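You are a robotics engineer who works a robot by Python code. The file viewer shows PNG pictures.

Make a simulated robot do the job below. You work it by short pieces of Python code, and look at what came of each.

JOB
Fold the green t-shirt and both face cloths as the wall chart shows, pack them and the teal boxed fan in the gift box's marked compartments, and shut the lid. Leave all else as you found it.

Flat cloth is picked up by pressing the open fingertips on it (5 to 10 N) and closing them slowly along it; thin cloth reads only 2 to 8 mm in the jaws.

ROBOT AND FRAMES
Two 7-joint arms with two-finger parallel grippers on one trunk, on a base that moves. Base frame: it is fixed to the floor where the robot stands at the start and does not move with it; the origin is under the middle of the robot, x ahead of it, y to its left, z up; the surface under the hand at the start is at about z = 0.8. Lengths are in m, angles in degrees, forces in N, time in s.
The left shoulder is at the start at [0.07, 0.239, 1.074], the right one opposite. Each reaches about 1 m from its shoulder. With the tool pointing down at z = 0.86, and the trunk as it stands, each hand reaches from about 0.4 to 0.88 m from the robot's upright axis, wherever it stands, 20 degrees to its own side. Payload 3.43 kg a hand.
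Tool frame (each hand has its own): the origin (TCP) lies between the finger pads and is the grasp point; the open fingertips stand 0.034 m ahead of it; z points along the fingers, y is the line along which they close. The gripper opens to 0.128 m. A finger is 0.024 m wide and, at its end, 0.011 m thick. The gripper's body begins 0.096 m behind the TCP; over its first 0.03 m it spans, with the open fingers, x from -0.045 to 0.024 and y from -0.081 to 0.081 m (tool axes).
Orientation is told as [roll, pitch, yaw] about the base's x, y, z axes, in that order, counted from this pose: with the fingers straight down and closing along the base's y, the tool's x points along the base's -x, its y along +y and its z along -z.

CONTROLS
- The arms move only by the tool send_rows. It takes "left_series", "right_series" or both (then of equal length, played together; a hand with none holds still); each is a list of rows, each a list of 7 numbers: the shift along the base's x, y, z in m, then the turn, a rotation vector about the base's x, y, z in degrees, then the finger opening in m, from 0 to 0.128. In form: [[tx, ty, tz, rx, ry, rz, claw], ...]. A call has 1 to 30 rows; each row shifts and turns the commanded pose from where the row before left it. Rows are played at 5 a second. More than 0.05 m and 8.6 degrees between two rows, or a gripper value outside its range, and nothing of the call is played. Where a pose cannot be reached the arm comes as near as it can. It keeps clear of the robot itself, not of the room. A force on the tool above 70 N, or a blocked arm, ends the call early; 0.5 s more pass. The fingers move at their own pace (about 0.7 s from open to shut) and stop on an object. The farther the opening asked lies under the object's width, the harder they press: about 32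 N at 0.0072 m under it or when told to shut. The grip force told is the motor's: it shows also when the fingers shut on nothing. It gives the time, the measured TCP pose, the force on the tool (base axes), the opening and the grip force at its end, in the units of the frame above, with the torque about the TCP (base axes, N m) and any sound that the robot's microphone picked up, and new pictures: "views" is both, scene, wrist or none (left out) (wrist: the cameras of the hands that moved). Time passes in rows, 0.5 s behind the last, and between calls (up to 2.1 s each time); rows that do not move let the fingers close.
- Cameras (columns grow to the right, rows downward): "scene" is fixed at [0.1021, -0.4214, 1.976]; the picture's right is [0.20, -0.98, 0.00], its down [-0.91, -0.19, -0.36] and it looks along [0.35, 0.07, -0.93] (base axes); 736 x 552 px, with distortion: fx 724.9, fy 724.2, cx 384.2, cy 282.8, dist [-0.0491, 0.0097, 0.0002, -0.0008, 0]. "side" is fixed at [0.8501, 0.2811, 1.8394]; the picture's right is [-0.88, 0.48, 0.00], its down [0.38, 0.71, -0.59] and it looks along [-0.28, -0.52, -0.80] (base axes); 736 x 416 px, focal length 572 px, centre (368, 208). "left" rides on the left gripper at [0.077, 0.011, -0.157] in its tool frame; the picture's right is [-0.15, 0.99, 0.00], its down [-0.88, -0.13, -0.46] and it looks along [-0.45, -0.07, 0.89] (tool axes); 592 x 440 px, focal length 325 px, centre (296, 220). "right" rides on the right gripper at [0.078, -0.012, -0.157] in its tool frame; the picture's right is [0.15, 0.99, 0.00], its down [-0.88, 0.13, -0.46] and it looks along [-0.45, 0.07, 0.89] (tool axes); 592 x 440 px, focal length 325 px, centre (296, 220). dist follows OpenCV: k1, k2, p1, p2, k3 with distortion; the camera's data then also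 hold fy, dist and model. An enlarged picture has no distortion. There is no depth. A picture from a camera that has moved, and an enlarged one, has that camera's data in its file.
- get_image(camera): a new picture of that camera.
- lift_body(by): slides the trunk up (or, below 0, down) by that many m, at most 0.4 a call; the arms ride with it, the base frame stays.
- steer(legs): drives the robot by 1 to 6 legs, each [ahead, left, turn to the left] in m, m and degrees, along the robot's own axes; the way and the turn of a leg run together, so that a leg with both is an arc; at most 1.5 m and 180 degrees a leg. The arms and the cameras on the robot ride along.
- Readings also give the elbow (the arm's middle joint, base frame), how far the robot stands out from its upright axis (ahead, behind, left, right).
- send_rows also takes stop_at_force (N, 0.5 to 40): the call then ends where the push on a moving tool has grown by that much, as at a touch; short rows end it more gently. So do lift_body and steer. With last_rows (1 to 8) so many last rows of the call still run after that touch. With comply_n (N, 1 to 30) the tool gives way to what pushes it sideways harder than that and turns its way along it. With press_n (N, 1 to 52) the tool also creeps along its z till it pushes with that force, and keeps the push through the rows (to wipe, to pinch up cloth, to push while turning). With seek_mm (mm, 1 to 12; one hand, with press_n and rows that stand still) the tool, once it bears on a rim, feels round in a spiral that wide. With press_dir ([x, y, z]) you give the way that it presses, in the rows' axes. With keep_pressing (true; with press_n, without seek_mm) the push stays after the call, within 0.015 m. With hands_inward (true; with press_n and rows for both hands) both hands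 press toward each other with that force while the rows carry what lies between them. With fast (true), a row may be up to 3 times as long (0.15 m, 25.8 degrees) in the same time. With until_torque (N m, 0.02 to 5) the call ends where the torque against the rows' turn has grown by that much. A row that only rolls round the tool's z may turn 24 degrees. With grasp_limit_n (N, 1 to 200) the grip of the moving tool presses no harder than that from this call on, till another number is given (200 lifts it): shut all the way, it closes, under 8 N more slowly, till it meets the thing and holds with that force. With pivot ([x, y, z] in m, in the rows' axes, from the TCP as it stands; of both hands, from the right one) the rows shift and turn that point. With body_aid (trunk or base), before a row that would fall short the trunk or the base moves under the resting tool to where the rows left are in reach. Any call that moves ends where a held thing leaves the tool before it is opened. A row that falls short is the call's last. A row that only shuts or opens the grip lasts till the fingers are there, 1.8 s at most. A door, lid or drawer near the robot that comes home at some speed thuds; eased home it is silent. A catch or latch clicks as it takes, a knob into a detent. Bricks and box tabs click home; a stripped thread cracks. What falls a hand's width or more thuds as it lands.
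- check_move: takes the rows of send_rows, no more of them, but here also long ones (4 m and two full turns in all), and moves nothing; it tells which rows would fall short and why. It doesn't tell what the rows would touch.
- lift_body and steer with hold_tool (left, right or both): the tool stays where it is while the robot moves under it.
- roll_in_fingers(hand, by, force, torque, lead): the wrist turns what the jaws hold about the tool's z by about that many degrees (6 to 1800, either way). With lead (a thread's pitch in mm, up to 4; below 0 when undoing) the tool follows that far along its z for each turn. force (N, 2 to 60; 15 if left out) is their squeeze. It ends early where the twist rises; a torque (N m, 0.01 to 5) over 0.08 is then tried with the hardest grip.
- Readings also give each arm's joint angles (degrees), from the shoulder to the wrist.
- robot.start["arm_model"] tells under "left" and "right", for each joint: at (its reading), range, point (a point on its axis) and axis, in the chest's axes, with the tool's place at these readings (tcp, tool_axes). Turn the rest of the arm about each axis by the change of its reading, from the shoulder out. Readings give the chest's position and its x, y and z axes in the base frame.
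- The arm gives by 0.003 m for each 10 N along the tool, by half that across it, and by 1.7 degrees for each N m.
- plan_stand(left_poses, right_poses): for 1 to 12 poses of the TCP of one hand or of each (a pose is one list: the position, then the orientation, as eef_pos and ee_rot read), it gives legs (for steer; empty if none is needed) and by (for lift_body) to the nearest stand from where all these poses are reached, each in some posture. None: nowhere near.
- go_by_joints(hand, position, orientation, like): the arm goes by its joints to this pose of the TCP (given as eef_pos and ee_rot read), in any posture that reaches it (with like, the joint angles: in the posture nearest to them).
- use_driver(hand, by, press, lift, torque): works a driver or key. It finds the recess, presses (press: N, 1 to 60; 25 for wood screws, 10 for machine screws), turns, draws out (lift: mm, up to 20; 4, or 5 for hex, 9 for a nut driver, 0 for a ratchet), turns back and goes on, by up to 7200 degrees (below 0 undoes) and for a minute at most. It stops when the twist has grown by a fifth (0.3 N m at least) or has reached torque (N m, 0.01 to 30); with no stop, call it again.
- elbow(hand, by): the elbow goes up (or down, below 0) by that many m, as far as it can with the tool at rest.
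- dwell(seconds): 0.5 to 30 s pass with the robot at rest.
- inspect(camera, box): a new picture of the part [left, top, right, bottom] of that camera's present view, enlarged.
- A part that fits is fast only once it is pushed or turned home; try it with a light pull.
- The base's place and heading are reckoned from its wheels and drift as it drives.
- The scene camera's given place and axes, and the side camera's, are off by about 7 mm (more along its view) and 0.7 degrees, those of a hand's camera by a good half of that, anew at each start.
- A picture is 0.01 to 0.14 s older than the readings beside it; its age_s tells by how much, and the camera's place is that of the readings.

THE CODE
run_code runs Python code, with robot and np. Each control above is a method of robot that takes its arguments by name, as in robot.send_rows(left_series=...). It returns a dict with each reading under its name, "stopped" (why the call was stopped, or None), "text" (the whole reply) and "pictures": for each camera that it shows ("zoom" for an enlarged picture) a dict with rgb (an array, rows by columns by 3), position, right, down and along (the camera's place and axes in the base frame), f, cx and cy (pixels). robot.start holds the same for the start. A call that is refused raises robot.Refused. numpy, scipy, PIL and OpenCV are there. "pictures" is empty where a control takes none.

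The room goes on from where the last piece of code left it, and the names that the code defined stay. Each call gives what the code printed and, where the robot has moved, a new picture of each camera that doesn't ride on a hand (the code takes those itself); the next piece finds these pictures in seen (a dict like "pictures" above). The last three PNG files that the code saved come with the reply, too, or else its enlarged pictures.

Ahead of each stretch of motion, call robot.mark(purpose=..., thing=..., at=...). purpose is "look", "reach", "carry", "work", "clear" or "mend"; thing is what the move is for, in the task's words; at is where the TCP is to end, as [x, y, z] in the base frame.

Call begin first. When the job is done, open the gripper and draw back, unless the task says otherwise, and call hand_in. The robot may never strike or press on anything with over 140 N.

Request:
begin()

```text
The code runs in /workdir/runs/start0.
t: 0.0
left_eef_pos: [0.6002, -0.0093, 0.948]
left_ee_rot: [0.0, 0.0, 0.0]
left_ft_force: [0.0, 0.0, 0.0]
left_torque: [0.0, 0.0, 0.0]
left_width: 0.128
left_finger_force: 0.1
left_joint angles: [97.6, 13.7, -83.6, 89.7, 97.3, -98.1, 76.9]
left_elbow: [0.49, 0.309, 1.134]
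right_eef_pos: [0.3598, -0.492, 0.94]
right_ee_rot: [0.0, 0.0, 0.0]
right_ft_force: [0.0, 0.0, 0.0]
right_torque: [0.0, 0.0, 0.0]
right_width: 0.128
right_finger_force: 0.1
right_joint angles: [20.0, 107.1, -13.6, 129.5, -73.3, 85.2, -146.2]
right_elbow: [0.059, -0.651, 1.197]
trunk travel left (down, up): [-0.555, 0.385]
robot x, y, heading: [0.0014, -0.0002, 0.2]
stands out: [0.65, 0.3, 0.38, 0.74]
chest position: [0.0035, -0.002, 1.0741]
chest axes: [[1.0, 0.0, -0.0032], [0.0, 1.0, 0.0019], [0.0032, -0.0019, 1.0]]
at 0 s; pictures: scene, side
```

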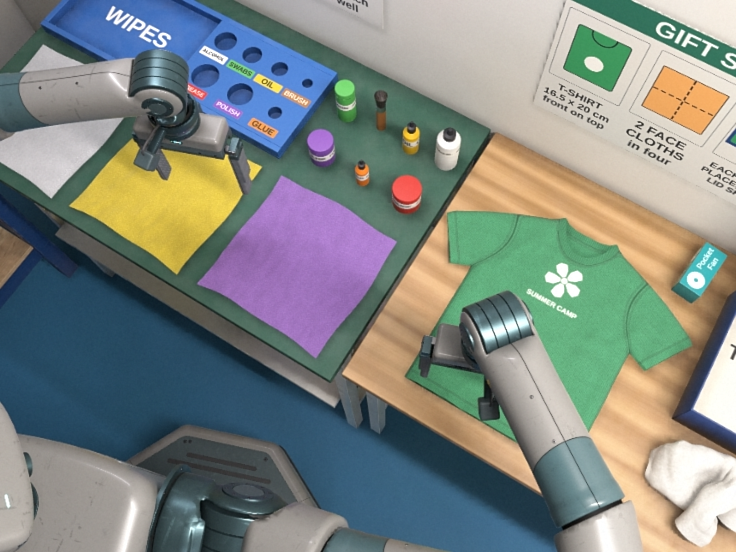

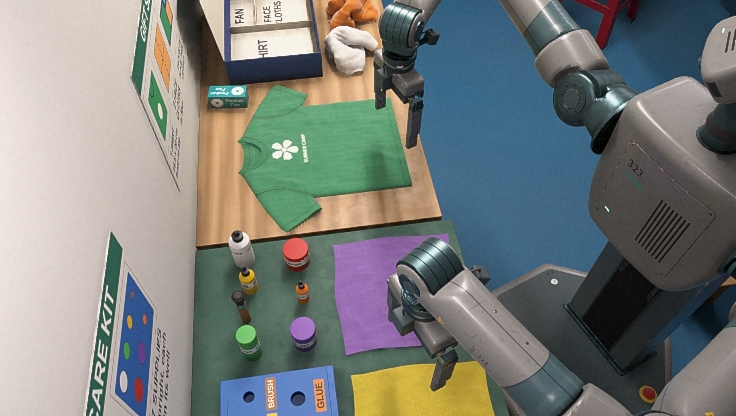

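```python
import json
from PIL import Image
print(robot.start.keys())
for k,v in robot.start.items():
    if k not in ('pictures','text'): print(k, v)
for k,v in robot.start['pictures'].items():
    print(k, {a:(b if a!='rgb' else b.shape) for a,b in v.items()})
def save(p,name,scale=1):
    im=Image.fromarray(p['rgb'] if isinstance(p,dict) else p)
    if scale!=1: im=im.resize((int(im.width*scale),int(im.height*scale)),Image.LANCZOS)
    im.save(name)
r=robot.inspect(camera='scene',box=[520,0,736,200]); save(r['pictures']['zoom'],'a.png')
r=robot.inspect(camera='side',box=[180,0,420,130]); save(r['pictures']['zoom'],'b.png')
r=robot.get_image(camera='right'); save(r['pictures']['right'],'c.png')
print(r['text'])
```

```text
dict_keys(['stopped', 'text', 't', 'left_eef_pos', 'left_ee_rot', 'left_ft_force', 'left_torque', 'left_width', 'left_finger_force', 'left_joint angles', 'left_elbow', 'right_eef_pos', 'right_ee_rot', 'right_ft_force', 'right_torque', 'right_width', 'right_finger_force', 'right_joint angles', 'right_elbow', 'trunk travel left (down, up)', 'robot x, y, heading', 'stands out', 'chest position', 'chest axes', 'pictures', 'arm_model'])
stopped None
t 0.0
left_eef_pos [0.6002, -0.0093, 0.948]
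left_ee_rot [0.0, 0.0, 0.0]
left_ft_force [0.0, 0.0, 0.0]
left_torque [0.0, 0.0, 0.0]
left_width 0.128
left_finger_force 0.1
left_joint angles [97.6, 13.7, -83.6, 89.7, 97.3, -98.1, 76.9]
left_elbow [0.49, 0.309, 1.134]
right_eef_pos [0.3598, -0.492, 0.94]
right_ee_rot [0.0, 0.0, 0.0]
right_ft_force [0.0, 0.0, 0.0]
right_torque [0.0, 0.0, 0.0]
right_width 0.128
right_finger_force 0.1
right_joint angles [20.0, 107.1, -13.6, 129.5, -73.3, 85.2, -146.2]
right_elbow [0.059, -0.651, 1.197]
trunk travel left (down, up) [-0.555, 0.385]
robot x, y, heading [0.0014, -0.0002, 0.2]
stands out [0.65, 0.3, 0.38, 0.74]
chest position [0.0035, -0.002, 1.0741]
chest axes [[1.0, 0.0, -0.0032], [0.0, 1.0, 0.0019], [0.0032, -0.0019, 1.0]]
arm_model {'left': {'at': [97.58, 13.69, -83.56, 89.65, 97.26, -98.12, 76.93], 'range': [[-66.0, 170.0], [-23.0, 147.0], [-147.0, 147.0], [2.0, 144.0], [-164.0, 164.0], [-115.0, 115.0], [-172.0, 172.0]], 'point': [[0.0665, 0.1653, 0.0003], [0.0665, 0.2415, 0.0001], [0.1902, 0.2719, 0.017], [0.486, 0.3115, 0.0609], [0.5415, 0.2156, 0.0809], [0.5927, -0.005, 0.1142], [0.593, -0.0052, 0.0592]], 'axis': [[0.0, -1.0, 0.0019], [-0.1352, 0.0019, 0.9908], [-0.9627, -0.2369, -0.1309], [0.1607, -0.1108, -0.9808], [-0.2237, 0.9637, -0.1455], [-0.9739, -0.2268, -0.005], [-0.0059, 0.0031, 1.0]], 'slides': [False, False, False, False, False, False, False], 'tcp': [0.5941, -0.0057, -0.1218], 'tool_axes': [[-1.0, -0.0007, -0.0059], [-0.0007, 1.0, -0.0031], [0.0059, -0.0031, -1.0]]}, 'right': {'at': [19.96, 107.08, -13.58, 129.52, -73.27, 85.17, -146.15], 'range': [[-66.0, 170.0], [-23.0, 147.0], [-147.0, 147.0], [2.0, 144.0], [-164.0, 164.0], [-115.0, 115.0], [-172.0, 172.0]], 'point': [[0.0665, -0.1613, 0.0009], [0.0665, -0.2374, 0.001], [0.0535, -0.3602, 0.0367], [0.0555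, -0.649, 0.124], [0.1627, -0.6147, 0.1248], [0.3522, -0.4876, 0.1063], [0.3525, -0.4878, 0.0513]], 'axis': [[0.0, -1.0, 0.0019], [-0.9388, -0.0006, -0.3444], [-0.1011, -0.9554, 0.2775], [-0.0996, 0.2873, 0.9527], [0.828, 0.5549, -0.0808], [-0.5572, 0.8304, -0.0064], [0.0063, -0.0034, -1.0]], 'slides': [False, False, False, False, False, False, False], 'tcp': [0.3537, -0.4885, -0.1297], 'tool_axes': [[-1.0, -0.0002, -0.0063], [-0.0002, 1.0, -0.0034], [0.0063, -0.0034, -1.0]]}}
scene {'position': array([ 0.1021, -0.4214,  1.976 ]), 'right': array([ 0.2018, -0.9794,  0.    ]), 'down': array([-0.9141, -0.1884, -0.359 ]), 'along': array([ 0.3516,  0.0725, -0.9333]), 'f': 724.9, 'cx': 384.2, 'cy': 282.8, 'fy': 724.2, 'dist': array([-0.0491,  0.0097,  0.0002, -0.0008,  0.    ]), 'model': 'radial', 'age_s': 0.024, 'rgb': (552, 736, 3)}
right {'position': array([ 0.2821, -0.5036,  1.0959]), 'right': array([-0.1477,  0.989 ,  0.0013]), 'down': array([0.8804, 0.1309, 0.4559]), 'along': array([ 0.4508,  0.0684, -0.89  ]), 'f': 325.3, 'cx': 296.0, 'cy': 220.0, 'age_s': 0.042, 'rgb': (440, 592, 3)}
left {'position': array([5.2270e-01, 9.0000e-04, 1.1036e+00]), 'right': array([0.1445, 0.9895, 0.0016]), 'down': array([ 0.881 , -0.1294,  0.455 ]), 'along': array([ 0.4504, -0.0644, -0.8905]), 'f': 325.3, 'cx': 296.0, 'cy': 220.0, 'age_s': 0.028, 'rgb': (440, 592, 3)}
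side {'position': array([0.8501, 0.2811, 1.8394]), 'right': array([-0.8783,  0.478 ,  0.    ]), 'down': array([ 0.3845,  0.7065, -0.5941]), 'along': array([-0.284 , -0.5218, -0.8044]), 'f': 571.5, 'cx': 368.0, 'cy': 208.0, 'age_s': 0.021, 'rgb': (416, 736, 3)}
taken
at 0 s; pictures: a.png, b.png, c.png
```

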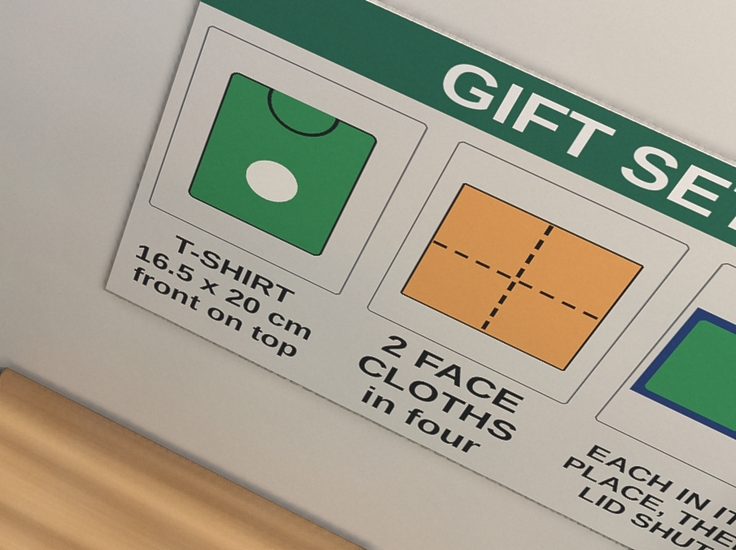

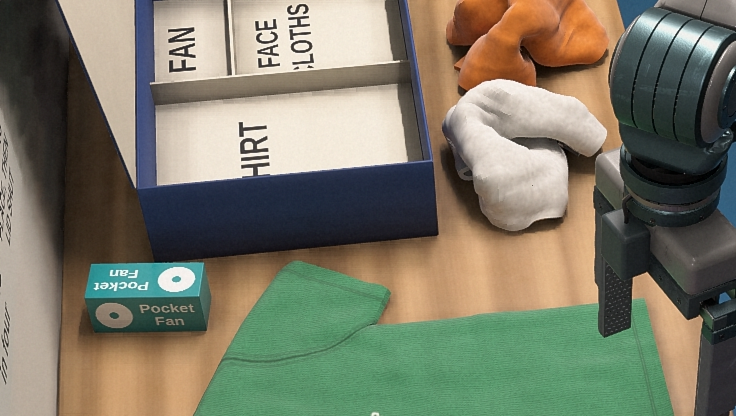

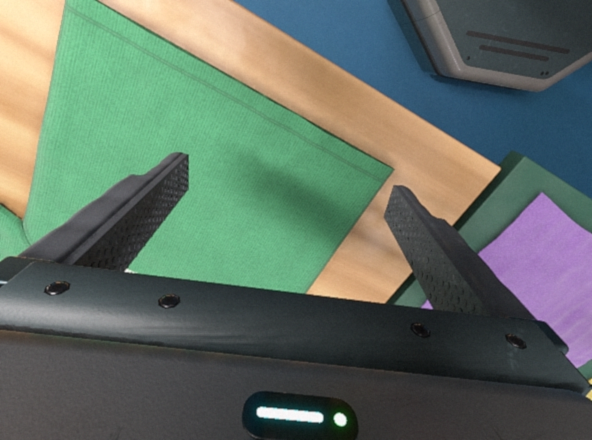

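```python
import cv2
from scipy.spatial.transform import Rotation as Rot
def proj(c,P):
    P=np.asarray(P,float); d=P-np.asarray(c['position'])
    x=d@np.asarray(c['right']); y=d@np.asarray(c['down']); z=d@np.asarray(c['along'])
    z=np.where(z<1e-3,np.nan,z)
    x=x/z; y=y/z
    if c.get('dist') is not None:
        k1,k2,p1,p2,k3=c['dist']; r2=x*x+y*y; k=1+k1*r2+k2*r2**2+k3*r2**3
        x,y=x*k+2*p1*x*y+p2*(r2+2*x*x), y*k+p1*(r2+2*y*y)+2*p2*x*y
    return np.stack([c['f']*x+c['cx'], c.get('fy',c['f'])*y+c['cy']],-1)
def ray(c,uv):
    u,v=uv; x=(u-c['cx'])/c['f']; y=(v-c['cy'])/c.get('fy',c['f'])
    if c.get('dist') is not None:
        x,y=cv2.undistortPoints(np.array([[[x,y]]],float),np.eye(3),np.array(c['dist'],float))[0,0]
    d=x*np.asarray(c['right'])+y*np.asarray(c['down'])+np.asarray(c['along'])
    return np.asarray(c['position'],float), d/np.linalg.norm(d)
def onz(c,uv,z=0.8):
    o,d=ray(c,uv); return o+d*(z-o[2])/d[2]
def tri(*obs):
    A=np.zeros((3,3)); b=np.zeros(3); rs=[]
    for c,uv in obs:
        o,d=ray(c,uv); M=np.eye(3)-np.outer(d,d); A+=M; b+=M@o; rs.append((o,M))
    p=np.linalg.solve(A,b); return p,[round(float(np.linalg.norm(M@(p-o))),4) for o,M in rs]
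np.set_printoptions(precision=4,suppress=True)
S0=robot.start['pictures']
sc,sd=S0['scene'],S0['side']
for n,a,b in [('sleeveL top',(447,212),(287,231)),('sleeveL bot',(449,263),(321,207)),('hemL',(405,376),(411,186)),('sleeveR top',(692,343),(275,85)),('sleeveR bot',(643,370),(307,93)),('table far corner',(494,132),(196,248)),('table near corner',(343,373),(442,217)),('purple',(281,176),(333,244)),('purple2',(396,242),(333,244)),('purple3',(317,357),(448,234))]:
    print(n,tri((sc,a),(sd,b)),onz(sc,a),onz(sd,b))
save(S0['left'],'c.png')
r=robot.inspect(camera='side',box=[300,0,736,246]); save(r['pictures']['zoom'],'b.png')
r=robot.inspect(camera='scene',box=[336,152,736,552]); save(r['pictures']['zoom'],'a.png')
```

```text
sleeveL top (array([ 0.6797, -0.4085,  0.8318]), [0.0079, 0.0079]) [ 0.7025 -0.4136  0.8   ] [ 0.6693 -0.423   0.8   ]
sleeveL bot (array([ 0.5868, -0.4298,  0.831 ]), [0.0057, 0.0057]) [ 0.6047 -0.4341  0.8   ] [ 0.5752 -0.4465  0.8   ]
hemL (array([ 0.3794, -0.3927,  0.8219]), [0.0071, 0.0071]) [ 0.3898 -0.3973  0.8   ] [ 0.3648 -0.4012  0.8   ]
sleeveR top (array([ 0.5225, -0.8442,  0.8358]), [0.0091, 0.0091]) [ 0.5433 -0.865   0.8   ] [ 0.5062 -0.8737  0.8   ]
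sleeveR bot (array([ 0.4622, -0.7692,  0.8392]), [0.0058, 0.0058]) [ 0.4793 -0.7859  0.8   ] [ 0.4439 -0.804   0.8   ]
table far corner (array([ 0.864 , -0.466 ,  0.8241]), [0.008, 0.008]) [ 0.8877 -0.4722  0.8   ] [ 0.859 -0.476  0.8  ]
table near corner (array([ 0.3637, -0.2904,  0.8164]), [0.0094, 0.0094]) [ 0.3741 -0.2955  0.8   ] [ 0.3498 -0.2921  0.8   ]
purple (array([ 0.6267, -0.1825,  1.0243]), [0.035, 0.035]) [ 0.7138 -0.1008  0.8   ] [ 0.5958 -0.3444  0.8   ]
purple2 (array([ 0.6071, -0.3325,  0.8293]), [0.0068, 0.0068]) [ 0.6255 -0.3349  0.8   ] [ 0.5958 -0.3444  0.8   ]
purple3 (array([ 0.3799, -0.2432,  0.8225]), [0.0095, 0.0095]) [ 0.392  -0.2468  0.8   ] [ 0.3632 -0.2474  0.8   ]
at 0 s; pictures: c.png, b.png, a.png
```

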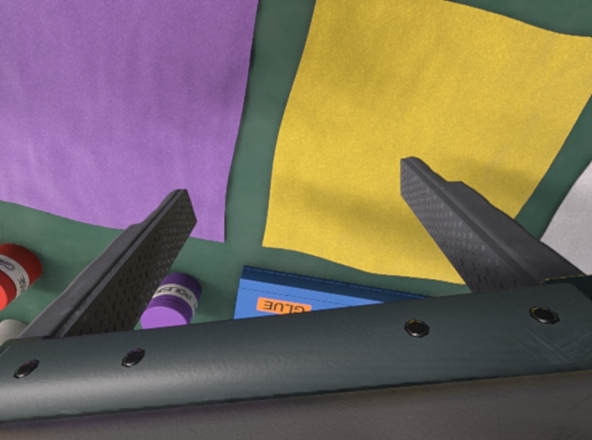

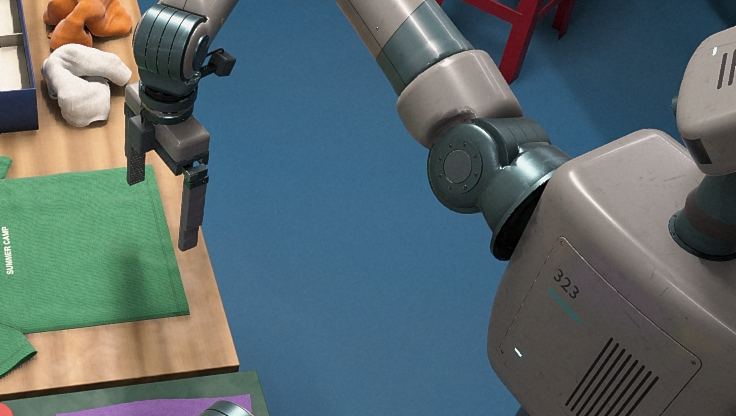

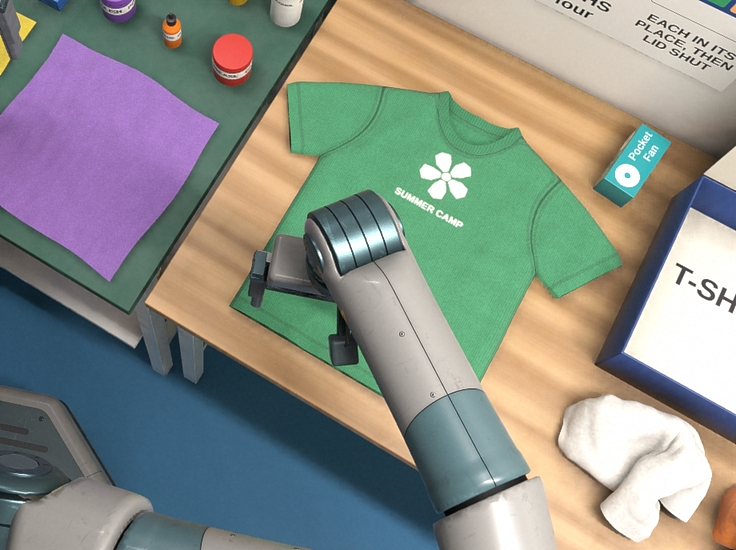

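```python
def zoom(cam,box,name=None):
    r=robot.inspect(camera=cam,box=[int(b) for b in box]); p=r['pictures']['zoom']
    if name: save(p,name)
    return p
def grid(p,name,step=50,marks=None):
    im=np.ascontiguousarray((p['rgb'] if isinstance(p,dict) else p).copy())
    h,w=im.shape[:2]
    for x in range(0,w,step):
        cv2.line(im,(x,0),(x,6),(255,0,0),1); cv2.putText(im,str(x),(x+2,16),0,0.35,(255,0,0),1)
    for y in range(0,h,step):
        cv2.line(im,(0,y),(6,y),(255,0,0),1); cv2.putText(im,str(y),(8,y+4),0,0.35,(255,0,0),1)
    if marks is not None:
        for m in marks:
            if np.all(np.isfinite(m)): cv2.drawMarker(im,(int(round(m[0])),int(round(m[1]))),(255,0,255),cv2.MARKER_CROSS,9,1)
    save(im,name)
R0=np.array([[-1,0,0],[0,1,0],[0,0,-1.]])
def Rtool(rpy): return Rot.from_euler('xyz',rpy,degrees=True).as_matrix()@R0
def tips(pos,rpy,w):
    R=Rtool(rpy); out=[]
    for s in (-1,1):
        for dx in (-0.012,0.012):
            for dy in (0,0.011):
                out.append(np.array(pos)+R@np.array([dx,s*(w/2+dy),0.034]))
    return np.array(out)
st=robot.start
tR=tips(st['right_eef_pos'],st['right_ee_rot'],0.128); tL=tips(st['left_eef_pos'],st['left_ee_rot'],0.128)
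z1=zoom('scene',[400,320,533,420]); grid(z1,'a.png',marks=proj(z1,tR))
z2=zoom('side',[330,70,472,150]); grid(z2,'b.png',marks=proj(z2,tR))
z3=zoom('scene',[130,110,263,210]); grid(z3,'c.png',marks=proj(z3,tL))
print({k:v for k,v in z1.items() if k!='rgb'})
```

```text
{'position': array([ 0.1021, -0.4214,  1.976 ]), 'right': array([ 0.2018, -0.9794,  0.    ]), 'down': array([-0.9141, -0.1884, -0.359 ]), 'along': array([ 0.3516,  0.0725, -0.9333]), 'f': 3966.4, 'cx': -84.3, 'cy': -204.1, 'age_s': 0.024}
at 0 s; pictures: a.png, b.png, c.png
```

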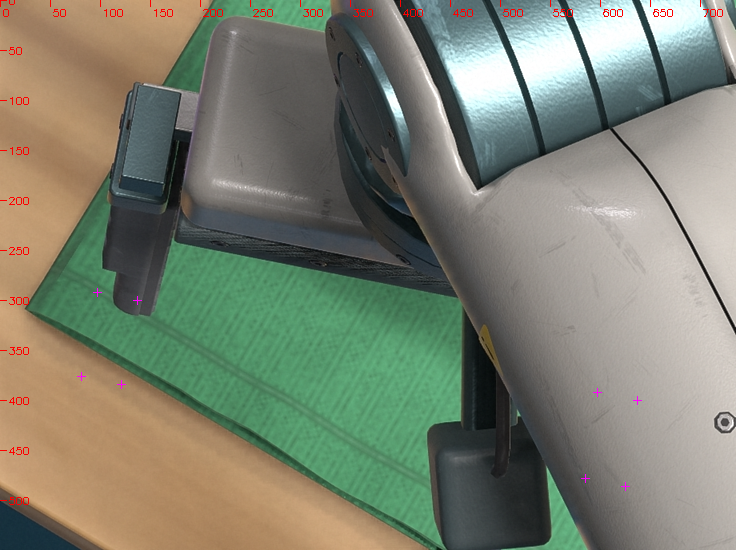

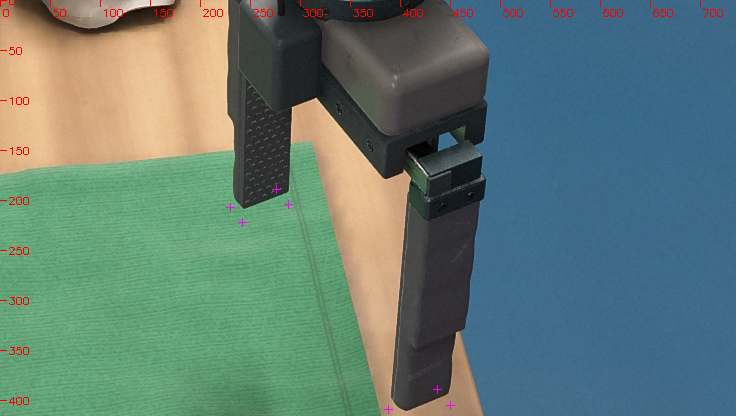

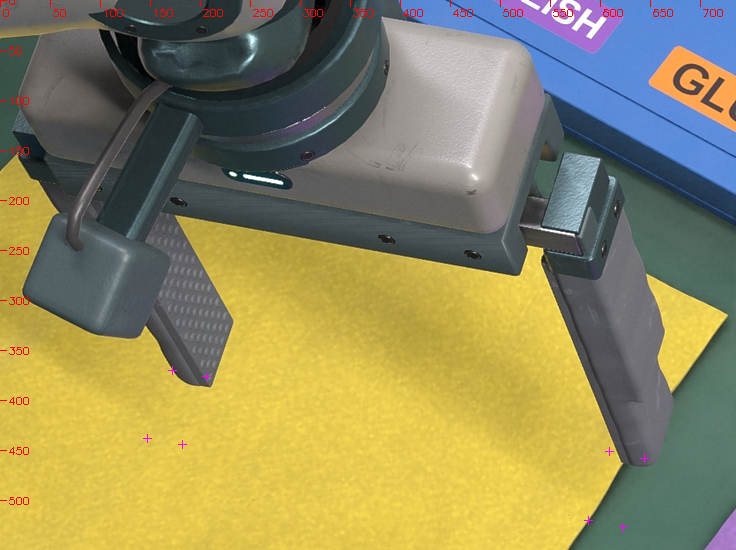

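```python
Z={}
def mosaic(items,name,cols=4,half=12,tile=184):
    # items: (key,cam,(u,v)); shows enlarged tiles, centre of tile = given pixel
    tiles=[]
    for key,cam,(u,v) in items:
        W,H={'scene':(736,552),'side':(736,416),'left':(592,440),'right':(592,440)}[cam]
        bw,bh=W/6,H/6
        l=int(np.clip(u-bw/2,0,W-bw-1)); t=int(np.clip(v-bh/2,0,H-bh-1))
        p=zoom(cam,[l,t,l+bw,t+bh])
        c=robot.get_image(camera=cam)['pictures'][cam]
        o,d=ray(c,(u,v)); cu,cv=proj(p,o+d)
        s=tile/(2*half)/(p['f']/c['f'])
        M=np.array([[s,0,tile/2-s*cu],[0,s,tile/2-s*cv]])
        im=cv2.warpAffine(p['rgb'],M,(tile,tile),flags=cv2.INTER_CUBIC)
        q=dict(p); q['rgb']=im; q['f']=p['f']*s; q['cx']=p['cx']*s+M[0,2]; q['cy']=p['cy']*s+M[1,2]
        Z[(key,cam)]=(q,len(tiles)%cols*tile,len(tiles)//cols*tile)
        im=im.copy(); cv2.putText(im,key+' '+cam,(2,10),0,0.35,(255,0,0),1); cv2.rectangle(im,(0,0),(tile-1,tile-1),(0,0,0),1)
        tiles.append(im)
    while len(tiles)%cols: tiles.append(np.zeros_like(tiles[0]))
    save(np.vstack([np.hstack(tiles[i:i+cols]) for i in range(0,len(tiles),cols)]),name)
mosaic([('sLt','scene',(447,212)),('sLb','scene',(449,263)),('hemL','scene',(405,376)),('sRt','scene',(692,343)),('sRb','scene',(643,370)),('tfar','scene',(494,132)),('tnear','scene',(343,373)),('p1','scene',(281,176)),('p2','scene',(396,242)),('p3','scene',(317,357)),('y1','scene',(263,168)),('y2','scene',(177,274))],'a.png')
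mosaic([('sLt','side',(287,231)),('sLb','side',(321,207)),('hemL','side',(411,186)),('sRt','side',(275,85)),('sRb','side',(307,93)),('tfar','side',(196,248)),('tnear','side',(442,217)),('p1','side',(345,354)),('p2','side',(333,244)),('p3','side',(448,234)),('y1','side',(351,375)),('y2','side',(484,361))],'b.png')
mosaic([('hemL','right',(393,169)),('tnear','right',(501,167)),('p3','right',(541,193)),('hemR','right',(68,8)),('f1','right',(183,160)),('f2','right',(398,192)),('p1','left',(224,241)),('y1','left',(262,247)),('f1','left',(182,195)),('f2','left',(408,163)),('y3','left',(584,36))],'c.png')
```

```text
at 0 s; pictures: a.png, b.png, c.png
```

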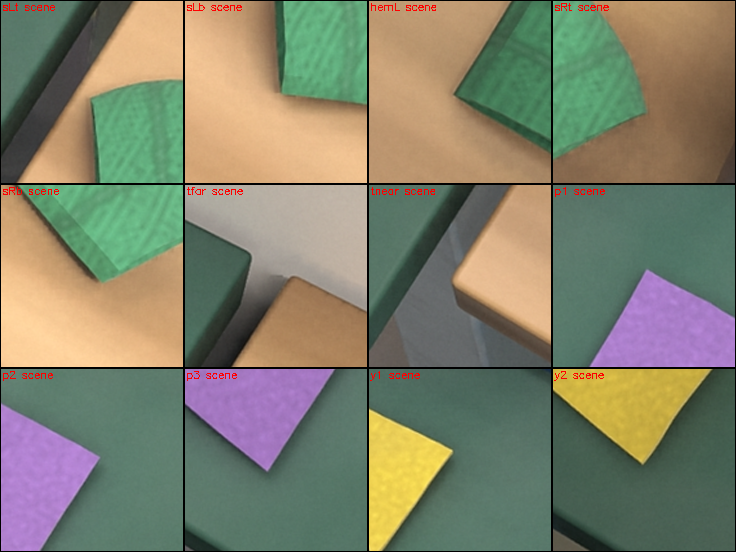

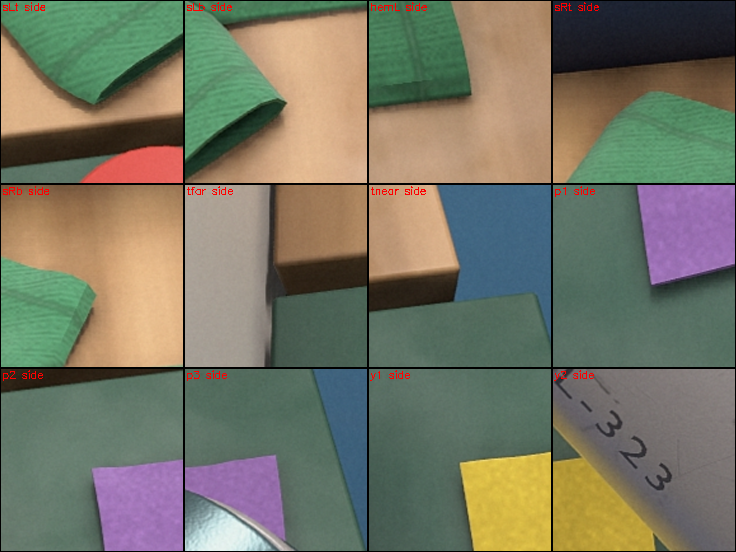

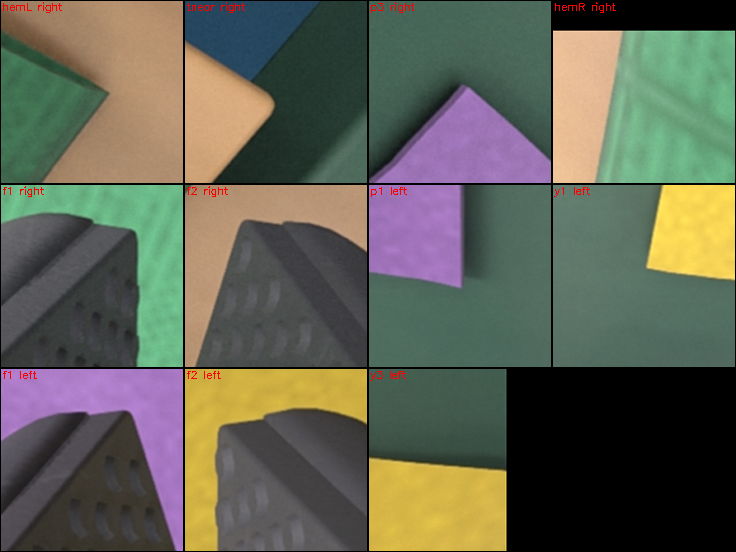

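```python
from scipy.optimize import least_squares
def ob(key,cam,uv):
    q,ox,oy=Z[(key,cam)]; return (key,cam,q,(uv[0]-ox,uv[1]-oy))
OBS=[ob('sLt','scene',(91,99)),ob('sLb','scene',(281,94)),ob('hemL','scene',(454,95)),ob('sRb','scene',(101,282)),ob('tnear','scene',(451,281)),ob('p1','scene',(647,269)),ob('p2','scene',(100,457)),ob('p3','scene',(268,471)),ob('y1','scene',(453,451)),
 ob('sLt','side',(95,103)),ob('sLb','side',(286,103)),ob('hemL','side',(471,95)),ob('sRb','side',(95,295)),ob('tnear','side',(460,268)),ob('p1','side',(651,284)),ob('p2','side',(92,468)),ob('p3','side',(276,455)),ob('y1','side',(460,463)),
 ob('hemL','right',(109,94)),ob('tnear','right',(277,104)),ob('p3','right',(466,85)),ob('p1','left',(461,288)),ob('y1','left',(647,268))]
def tp(h,sx,sy,r=None,w=0.128):
    r=r or st
    return np.array(r[h+'_eef_pos'])+Rtool(r[h+'_ee_rot'])@np.array([sx*0.012,sy*w/2,0.034])
KN=[(tp('right',-1,-1),'side',z2,(243,209)),(tp('right',1,-1),'side',z2,(289,193)),
    (tp('left',-1,1),'scene',z3,(233,321)),(tp('left',1,1),'scene',z3,(211,387)),(tp('right',1,1),'scene',z1,(152,316))]
for k,cam,uv,sy in [('f1','right',(137,230),-1),('f2','right',(242,219),1),('f1','left',(131,410),-1),('f2','left',(218,426),1)]:
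    o=ob(k,cam,uv); KN.append((tp(cam,1,sy),cam,o[2],o[3]))
cams=['scene','side','left','right']
def corr(c,p):
    # p: rot vec (cam axes, rad), shift (cam axes)
    B=np.stack([c['right'],c['down'],c['along']],1); u,s,vt=np.linalg.svd(B); B=u@vt
    B2=B@Rot.from_rotvec(p[:3]).as_matrix(); q=dict(c)
    q['right'],q['down'],q['along']=B2.T; q['position']=np.asarray(c['position'])+B@p[3:6]; return q
keys=sorted({o[0] for o in OBS})
def resid(x):
    P={k:x[24+3*i:27+3*i] for i,k in enumerate(keys)}; C={c:x[6*i:6*i+6] for i,c in enumerate(cams)}; r=[]
    for k,cam,q,uv in OBS:
        qq=corr(q,C[cam]); d=np.linalg.norm(P[k]-qq['position']); r+=list((proj(qq,P[k])-uv)/q['f']*d/0.0008)
    for X,cam,q,uv in KN:
        qq=corr(q,C[cam]); d=np.linalg.norm(X-qq['position']); r+=list((proj(qq,X)-uv)/q['f']*d/0.001)
    for c in cams:
        s=1 if c in('scene','side') else .55
        r+=list(C[c][:3]/np.radians(0.5*s))+list(C[c][3:]/(np.array([.005,.005,.008])*s))
    return np.array(r)
x0=np.concatenate([np.zeros(24)]+[onz(*[(o[2],o[3]) for o in OBS if o[0]==k][0]) for k in keys])
sol=least_squares(resid,x0); x=sol.x
CAL={c:x[6*i:6*i+6] for i,c in enumerate(cams)}
for c in cams: print(c,np.degrees(CAL[c][:3]),CAL[c][3:])
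PT={k:x[24+3*i:27+3*i] for i,k in enumerate(keys)}
for k in keys: print(k,PT[k])
print(np.round(sol.fun,1))
o=ob('tfar','scene',(291,275)); print(onz(corr(o[2],CAL['scene']),o[3],PT['tnear'][2]))
```

```text
scene [-0.7314 -0.2073  0.188 ] [-0.004   0.0035 -0.0042]
side [-0.1419  0.0095 -0.0737] [-0.0006  0.0032 -0.0051]
left [-0.0616 -0.111   0.0445] [0.0016 0.0003 0.0043]
right [-0.0662  0.2546 -0.1359] [ 0.0022  0.0034 -0.0023]
hemL [ 0.3671 -0.3913  0.8011]
p1 [ 0.6904 -0.0994  0.8043]
p2 [ 0.602  -0.3328  0.8039]
p3 [ 0.3675 -0.2414  0.8022]
sLb [ 0.5797 -0.431   0.8047]
sLt [ 0.6749 -0.4096  0.8038]
sRb [ 0.454  -0.7809  0.8057]
tnear [ 0.3516 -0.289   0.7983]
y1 [ 0.7002 -0.06    0.8044]
[ 0.  -0.   0.2 -0.2 -0.3  0.1  0.3 -0.2 -0.1  0.2  0.   0.  -0.1  0.
 -0.1  0.1 -0.1 -0.1  0.   0.   0.3  0.1 -0.1 -0.1  0.3  0.2 -0.4  0.
  0.2  0.4 -0.1 -0.  -0.6  0.   0.1  0.2 -0.2  0.1  0.2 -0.1  0.2 -0.2
 -0.4  0.2 -0.4 -0.  -0.   0.   0.2 -0.9  0.5 -0.3 -0.   0.3 -0.5  0.2
  0.1  0.6 -0.1  0.1  1.2 -0.1 -0.  -0.1 -1.5 -0.4  0.4 -0.8  0.7 -0.5
 -0.3  0.  -0.1 -0.1  0.6 -0.6 -0.2 -0.4  0.2  0.6  0.1  1.  -0.2  0.9
 -0.5  0.8  1.2 -0.5]
[ 0.8632 -0.4717  0.7983]
at 0 s; pictures: none, as the robot has not moved
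```

```python
TH=np.radians(-19.8)
RT=Rot.from_euler('z',TH).as_matrix()
def T2B(p): return np.asarray(p,float)@RT.T
def B2T(p): return np.asarray(p,float)@RT
def cc(p,cam): return corr(p,CAL[cam])
def ortho(c,X0,X1,Y0,Y1,z=0.803,res=0.001,name=None,step=0.05,marks=None):
    # picture up = +X (away from robot), picture right = -Y
    Xs=np.arange(X1,X0,-res); Ys=np.arange(Y1,Y0,-res)
    G=np.stack(np.broadcast_arrays(Xs[:,None],Ys[None,:],z),-1)
    uv=np.nan_to_num(proj(c,T2B(G)),nan=-10).astype(np.float32)
    im=cv2.remap(c['rgb'],uv[...,0],uv[...,1],cv2.INTER_CUBIC)
    raw=im.copy()
    if name:
        ov=im.copy()
        for X in np.arange(np.ceil(X0/step-1e-6)*step,X1,step):
            r=int(round((X1-X)/res)); cv2.line(ov,(0,r),(im.shape[1],r),(255,255,0),1)
        for Y in np.arange(np.ceil(Y0/step-1e-6)*step,Y1,step):
            k=int(round((Y1-Y)/res)); cv2.line(ov,(k,0),(k,im.shape[0]),(255,255,0),1)
        im=cv2.addWeighted(im,0.75,ov,0.25,0)
        for X in np.arange(np.ceil(X0/step-1e-6)*step,X1,step):
            r=int(round((X1-X)/res)); cv2.putText(im,'%.2f'%X,(1,r-2),0,0.38,(255,0,0),1)
        for Y in np.arange(np.ceil(Y0/step-1e-6)*step,Y1,step):
            k=int(round((Y1-Y)/res)); cv2.putText(im,'%.2f'%Y,(k-18,10),0,0.35,(255,0,0),1)
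        if marks is not None:
            for m in marks: cv2.drawMarker(im,(int(round((Y1-m[1])/res)),int(round((X1-m[0])/res))),(255,0,255),cv2.MARKER_CROSS,9,1)
        save(im,name)
    return raw
za=cc(zoom('scene',[336,120,736,552]),'scene'); ortho(za,0.38,1.0,-1.0,-0.1,name='a.png')
zb=cc(zoom('side',[180,0,460,260]),'side'); ortho(zb,0.38,1.0,-1.2,-0.1,name='b.png')
zc=zoom('side',[190,0,400,118],'c.png')
```

```text
at 0 s; pictures: a.png, b.png, c.png
```

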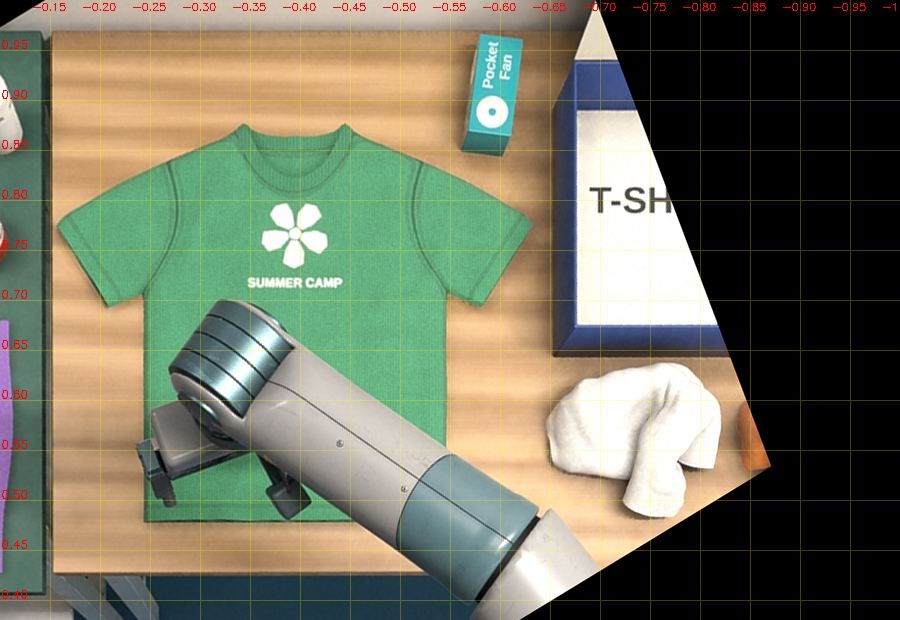

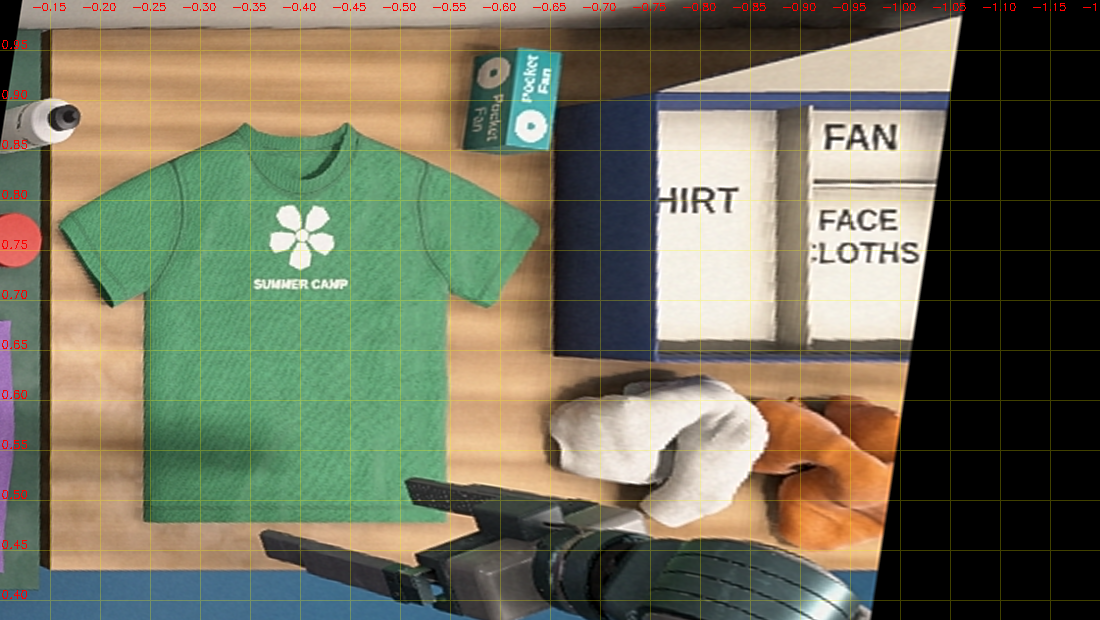

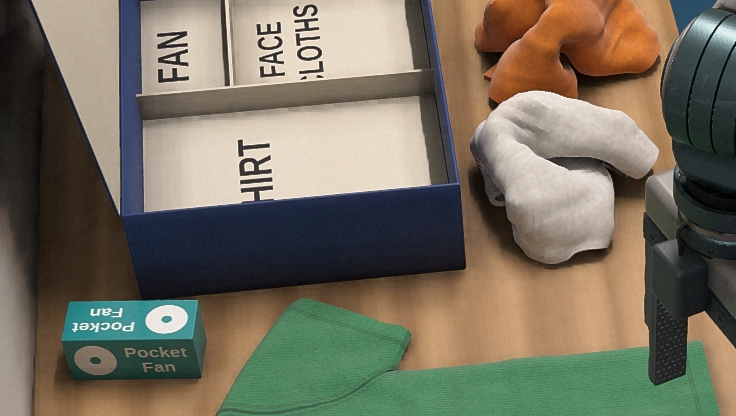

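```python
zoom('scene',[436,195,559,287],'a.png')
zoom('scene',[613,435,736,552],'b.png')
zoom('side',[290,0,413,80],'c.png')
sdc=cc(sd,'side'); scc=cc(sc,'scene')
for n,uv,z in [('stool foot',(602,47),0),('stool foot2',(632,18),0),('stool top',(555,0),0.3),('base corner',(548,265),0.25),('base corner2',(497,292),0.25)]:
    print(n,B2T(onz(sdc,uv,z)))
for n,uv,z in [('leg foot',(378,430),0),('base',(190,425),0.25),('base',(280,447),0.25),('base',(318,505),0.25)]:
    print(n,onz(scc,uv,z),B2T(onz(scc,uv,z)))
```

```text
stool foot [-0.82   -1.5979  0.    ]
stool foot2 [-1.0711 -1.8028  0.    ]
stool top [-0.4904 -1.5991  0.3   ]
base corner [-0.011  -0.2853  0.25  ]
base corner2 [ 0.179  -0.2158  0.25  ]
leg foot [ 0.3915 -0.332   0.    ] [ 0.4808 -0.1797  0.    ]
base [0.2755 0.0985 0.25  ] [0.2259 0.186  0.25  ]
base [ 0.2689 -0.125   0.25  ] [ 0.2954 -0.0265  0.25  ]
base [ 0.1587 -0.2429  0.25  ] [ 0.2316 -0.1748  0.25  ]
at 0 s; pictures: a.png, b.png, c.png
```

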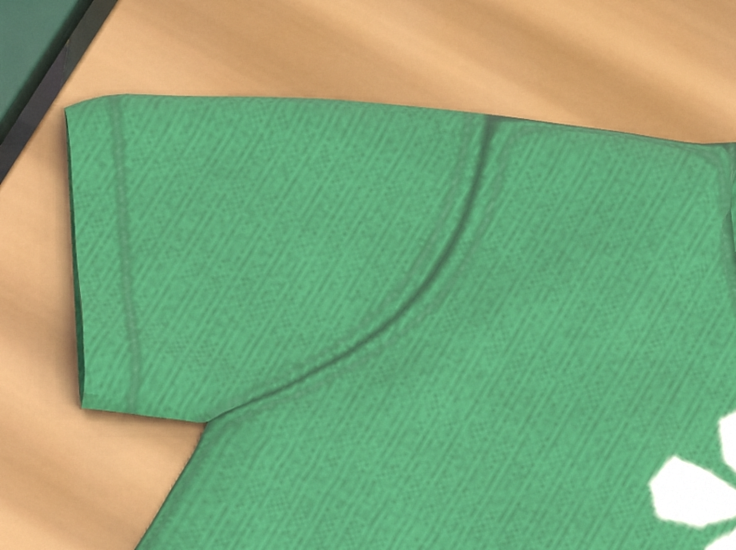

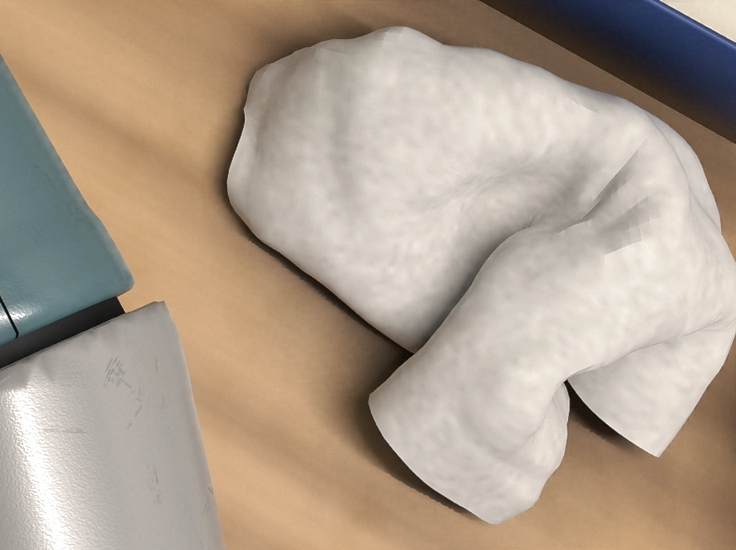

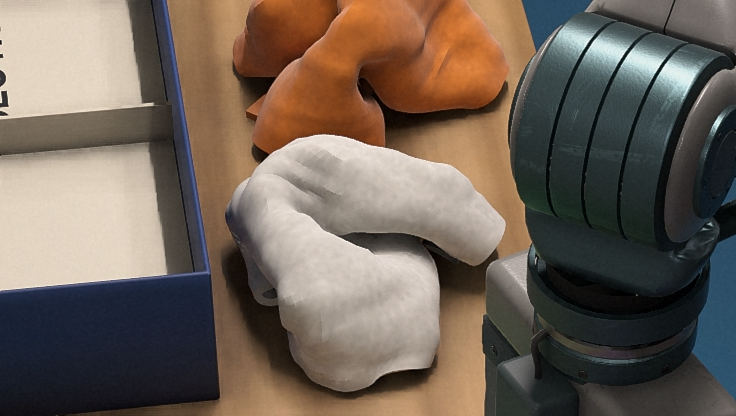

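```python
AM=robot.start['arm_model']
def fk(h,q,full=False):
    m=AM[h]; R=np.eye(3); t=np.zeros(3); pts=[]; axs=[]
    for i in range(7):
        a=np.array(m['axis'][i]); a=a/np.linalg.norm(a); p=np.array(m['point'][i])
        pts.append(R@p+t); axs.append(R@a)
        Ri=Rot.from_rotvec(a*np.radians(q[i]-m['at'][i])).as_matrix()
        t=R@(p-Ri@p)+t; R=R@Ri
    P=R@np.array(m['tcp'])+t; O=R@np.array(m['tool_axes']).T
    return (P,O,np.array(pts),np.array(axs)) if full else (P,O)
def ik(h,P,O,q0,it=60):
    q=np.array(q0,float); rg=np.array(AM[h]['range'])
    for _ in range(it):
        p,o,pts,axs=fk(h,q,True)
        e=np.r_[P-p,0.3*Rot.from_matrix(O@o.T).as_rotvec()]
        if np.linalg.norm(e)<3e-4: break
        J=np.vstack([np.cross(axs,p-pts).T,0.3*axs.T])
        w=np.ones(7)
        for k in range(2):
            Jw=J*w; dq=np.degrees(w*(Jw.T@np.linalg.solve(Jw@Jw.T+4e-4*np.eye(6),e)))
            bad=((q+dq<rg[:,0]+2)&(dq<0))|((q+dq>rg[:,1]-2)&(dq>0))
            if not bad.any(): break
            w[bad]=0.05
        dq*=min(1,15/max(abs(dq).max(),1e-9)); q=np.clip(q+dq,rg[:,0]+2,rg[:,1]-2)
    return q,np.linalg.norm(e)
def OT(yaw=0,tx=0,ty=0):
    # tool axes in table frame: yaw about Z, then lean about X (tx) and Y (ty)
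    return Rot.from_rotvec(np.radians([tx,ty,0])).as_matrix()@Rot.from_euler('z',yaw,degrees=True).as_matrix()@R0
def trial(h,stand,poses,q0=None,zc=1.074):
    q=np.array(q0 if q0 is not None else AM[h]['at']); C=np.array([stand[0]+.0035,stand[1],zc])
    p0,o0=fk(h,q)
    for P,O in poses:
        P=np.array(P)-C; rv=Rot.from_matrix(O@o0.T).as_rotvec()
        for s in np.linspace(0,1,9)[1:]:
            q,e=ik(h,p0+(P-p0)*s,Rot.from_rotvec(rv*s).as_matrix()@o0,q)
        print(h,np.round(P+C,2),'err %.3f'%e,np.round(q),'elbow',np.round(fk(h,q,True)[2][3]+C,2))
        p0,o0=fk(h,q)
stand=(0.12,-0.50)
for yl,yr in [(0,0),(-90,90),(90,-90),(-45,45)]:
    print('yaw',yl,yr)
    trial('left',stand,[((.505,-.255,.834),OT(yl)),((.48,-.255,1.22),OT(yl)),((.87,-.255,.84),OT(yl))])
    trial('right',stand,[((.505,-.535,.834),OT(yr)),((.48,-.535,1.22),OT(yr)),((.87,-.535,.84),OT(yr))])
```

```text
yaw 0 0
left [ 0.5  -0.26  0.83] err 0.006 [ 87.  56. -87. 142.  90. -92.  86.] elbow [0.46 0.08 1.06]
left [ 0.48 -0.26  1.22] err 0.000 [ 139.   48.  -86.  114.  140. -111.   77.] elbow [0.39 0.04 1.31]
left [ 0.87 -0.26  0.84] err 0.000 [  95.   29. -101.   66.   98.  -84.   36.] elbow [ 0.58 -0.08  1.1 ]
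right [ 0.5  -0.54  0.83] err 0.099 [-64. 145.  65. 139. -86.  59. -76.] elbow [ 0.53 -0.96  1.23]
right [ 0.48 -0.54  1.22] err 0.093 [-32. 145.  83. 111. -37.  87. -97.] elbow [ 0.39 -0.96  1.39]
right [ 0.87 -0.54  0.84] err 0.213 [ -64.  145.   59.   91.  -72.   57. -121.] elbow [ 0.53 -0.96  1.22]
yaw -90 90
left [ 0.5  -0.26  0.83] err 0.006 [ 84.  56. -84. 142.  90. -93.  -4.] elbow [0.46 0.08 1.05]
left [ 0.48 -0.26  1.22] err 0.000 [ 137.   48.  -82.  114.  139. -112.  -11.] elbow [0.4  0.04 1.3 ]
left [ 0.87 -0.26  0.84] err 0.000 [ 94.  29. -97.  66.  95. -86. -53.] elbow [ 0.58 -0.08  1.1 ]
right [ 0.5  -0.54  0.83] err 0.099 [ -64.  145.   65.  139.  -86.   59. -166.] elbow [ 0.53 -0.96  1.23]
right [ 0.48 -0.54  1.22] err 0.096 [ -48.  145.  104.  114.  -42.   97. -170.] elbow [ 0.46 -0.96  1.33]
right [ 0.87 -0.54  0.84] err 0.250 [ -64.  145.   58.  106.  -96.   51. -170.] elbow [ 0.53 -0.96  1.22]
yaw 90 -90
left [ 0.5  -0.26  0.83] err 0.015 [ 132.   42. -145.  141.   95.  -52.  170.] elbow [0.45 0.02 1.28]
left [ 0.48 -0.26  1.22] err 0.000 [ 166.   43. -123.  114.  146.  -96.  147.] elbow [0.28 0.01 1.39]
left [ 0.87 -0.26  0.84] err 0.000 [ 108.   23. -131.   66.  121.  -69.  121.] elbow [ 0.58 -0.12  1.18]
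right [ 0.5  -0.54  0.83] err 0.099 [-64. 145.  65. 139. -86.  59.  14.] elbow [ 0.53 -0.96  1.23]
right [ 0.48 -0.54  1.22] err 0.092 [-32. 145.  83. 111. -37.  87.  -7.] elbow [ 0.39 -0.96  1.39]
right [ 0.87 -0.54  0.84] err 0.213 [-64. 145.  59.  91. -72.  57. -31.] elbow [ 0.53 -0.96  1.22]
yaw -45 45
left [ 0.5  -0.26  0.83] err 0.007 [ 85.  56. -86. 142.  90. -93.  41.] elbow [0.46 0.08 1.06]
left [ 0.48 -0.26  1.22] err 0.000 [ 138.   48.  -84.  114.  140. -112.   33.] elbow [0.4  0.04 1.31]
left [ 0.87 -0.26  0.84] err 0.000 [ 94.  29. -99.  66.  96. -85.  -8.] elbow [ 0.58 -0.08  1.1 ]
right [ 0.5  -0.54  0.83] err 0.099 [ -64.  145.   65.  139.  -86.   59. -121.] elbow [ 0.53 -0.96  1.23]
right [ 0.48 -0.54  1.22] err 0.092 [ -32.  145.   83.  111.  -37.   87. -142.] elbow [ 0.39 -0.96  1.39]
right [ 0.87 -0.54  0.84] err 0.213 [ -64.  145.   59.   91.  -72.   57. -166.] elbow [ 0.53 -0.96  1.22]
at 0 s; pictures: none, as the robot has not moved
```

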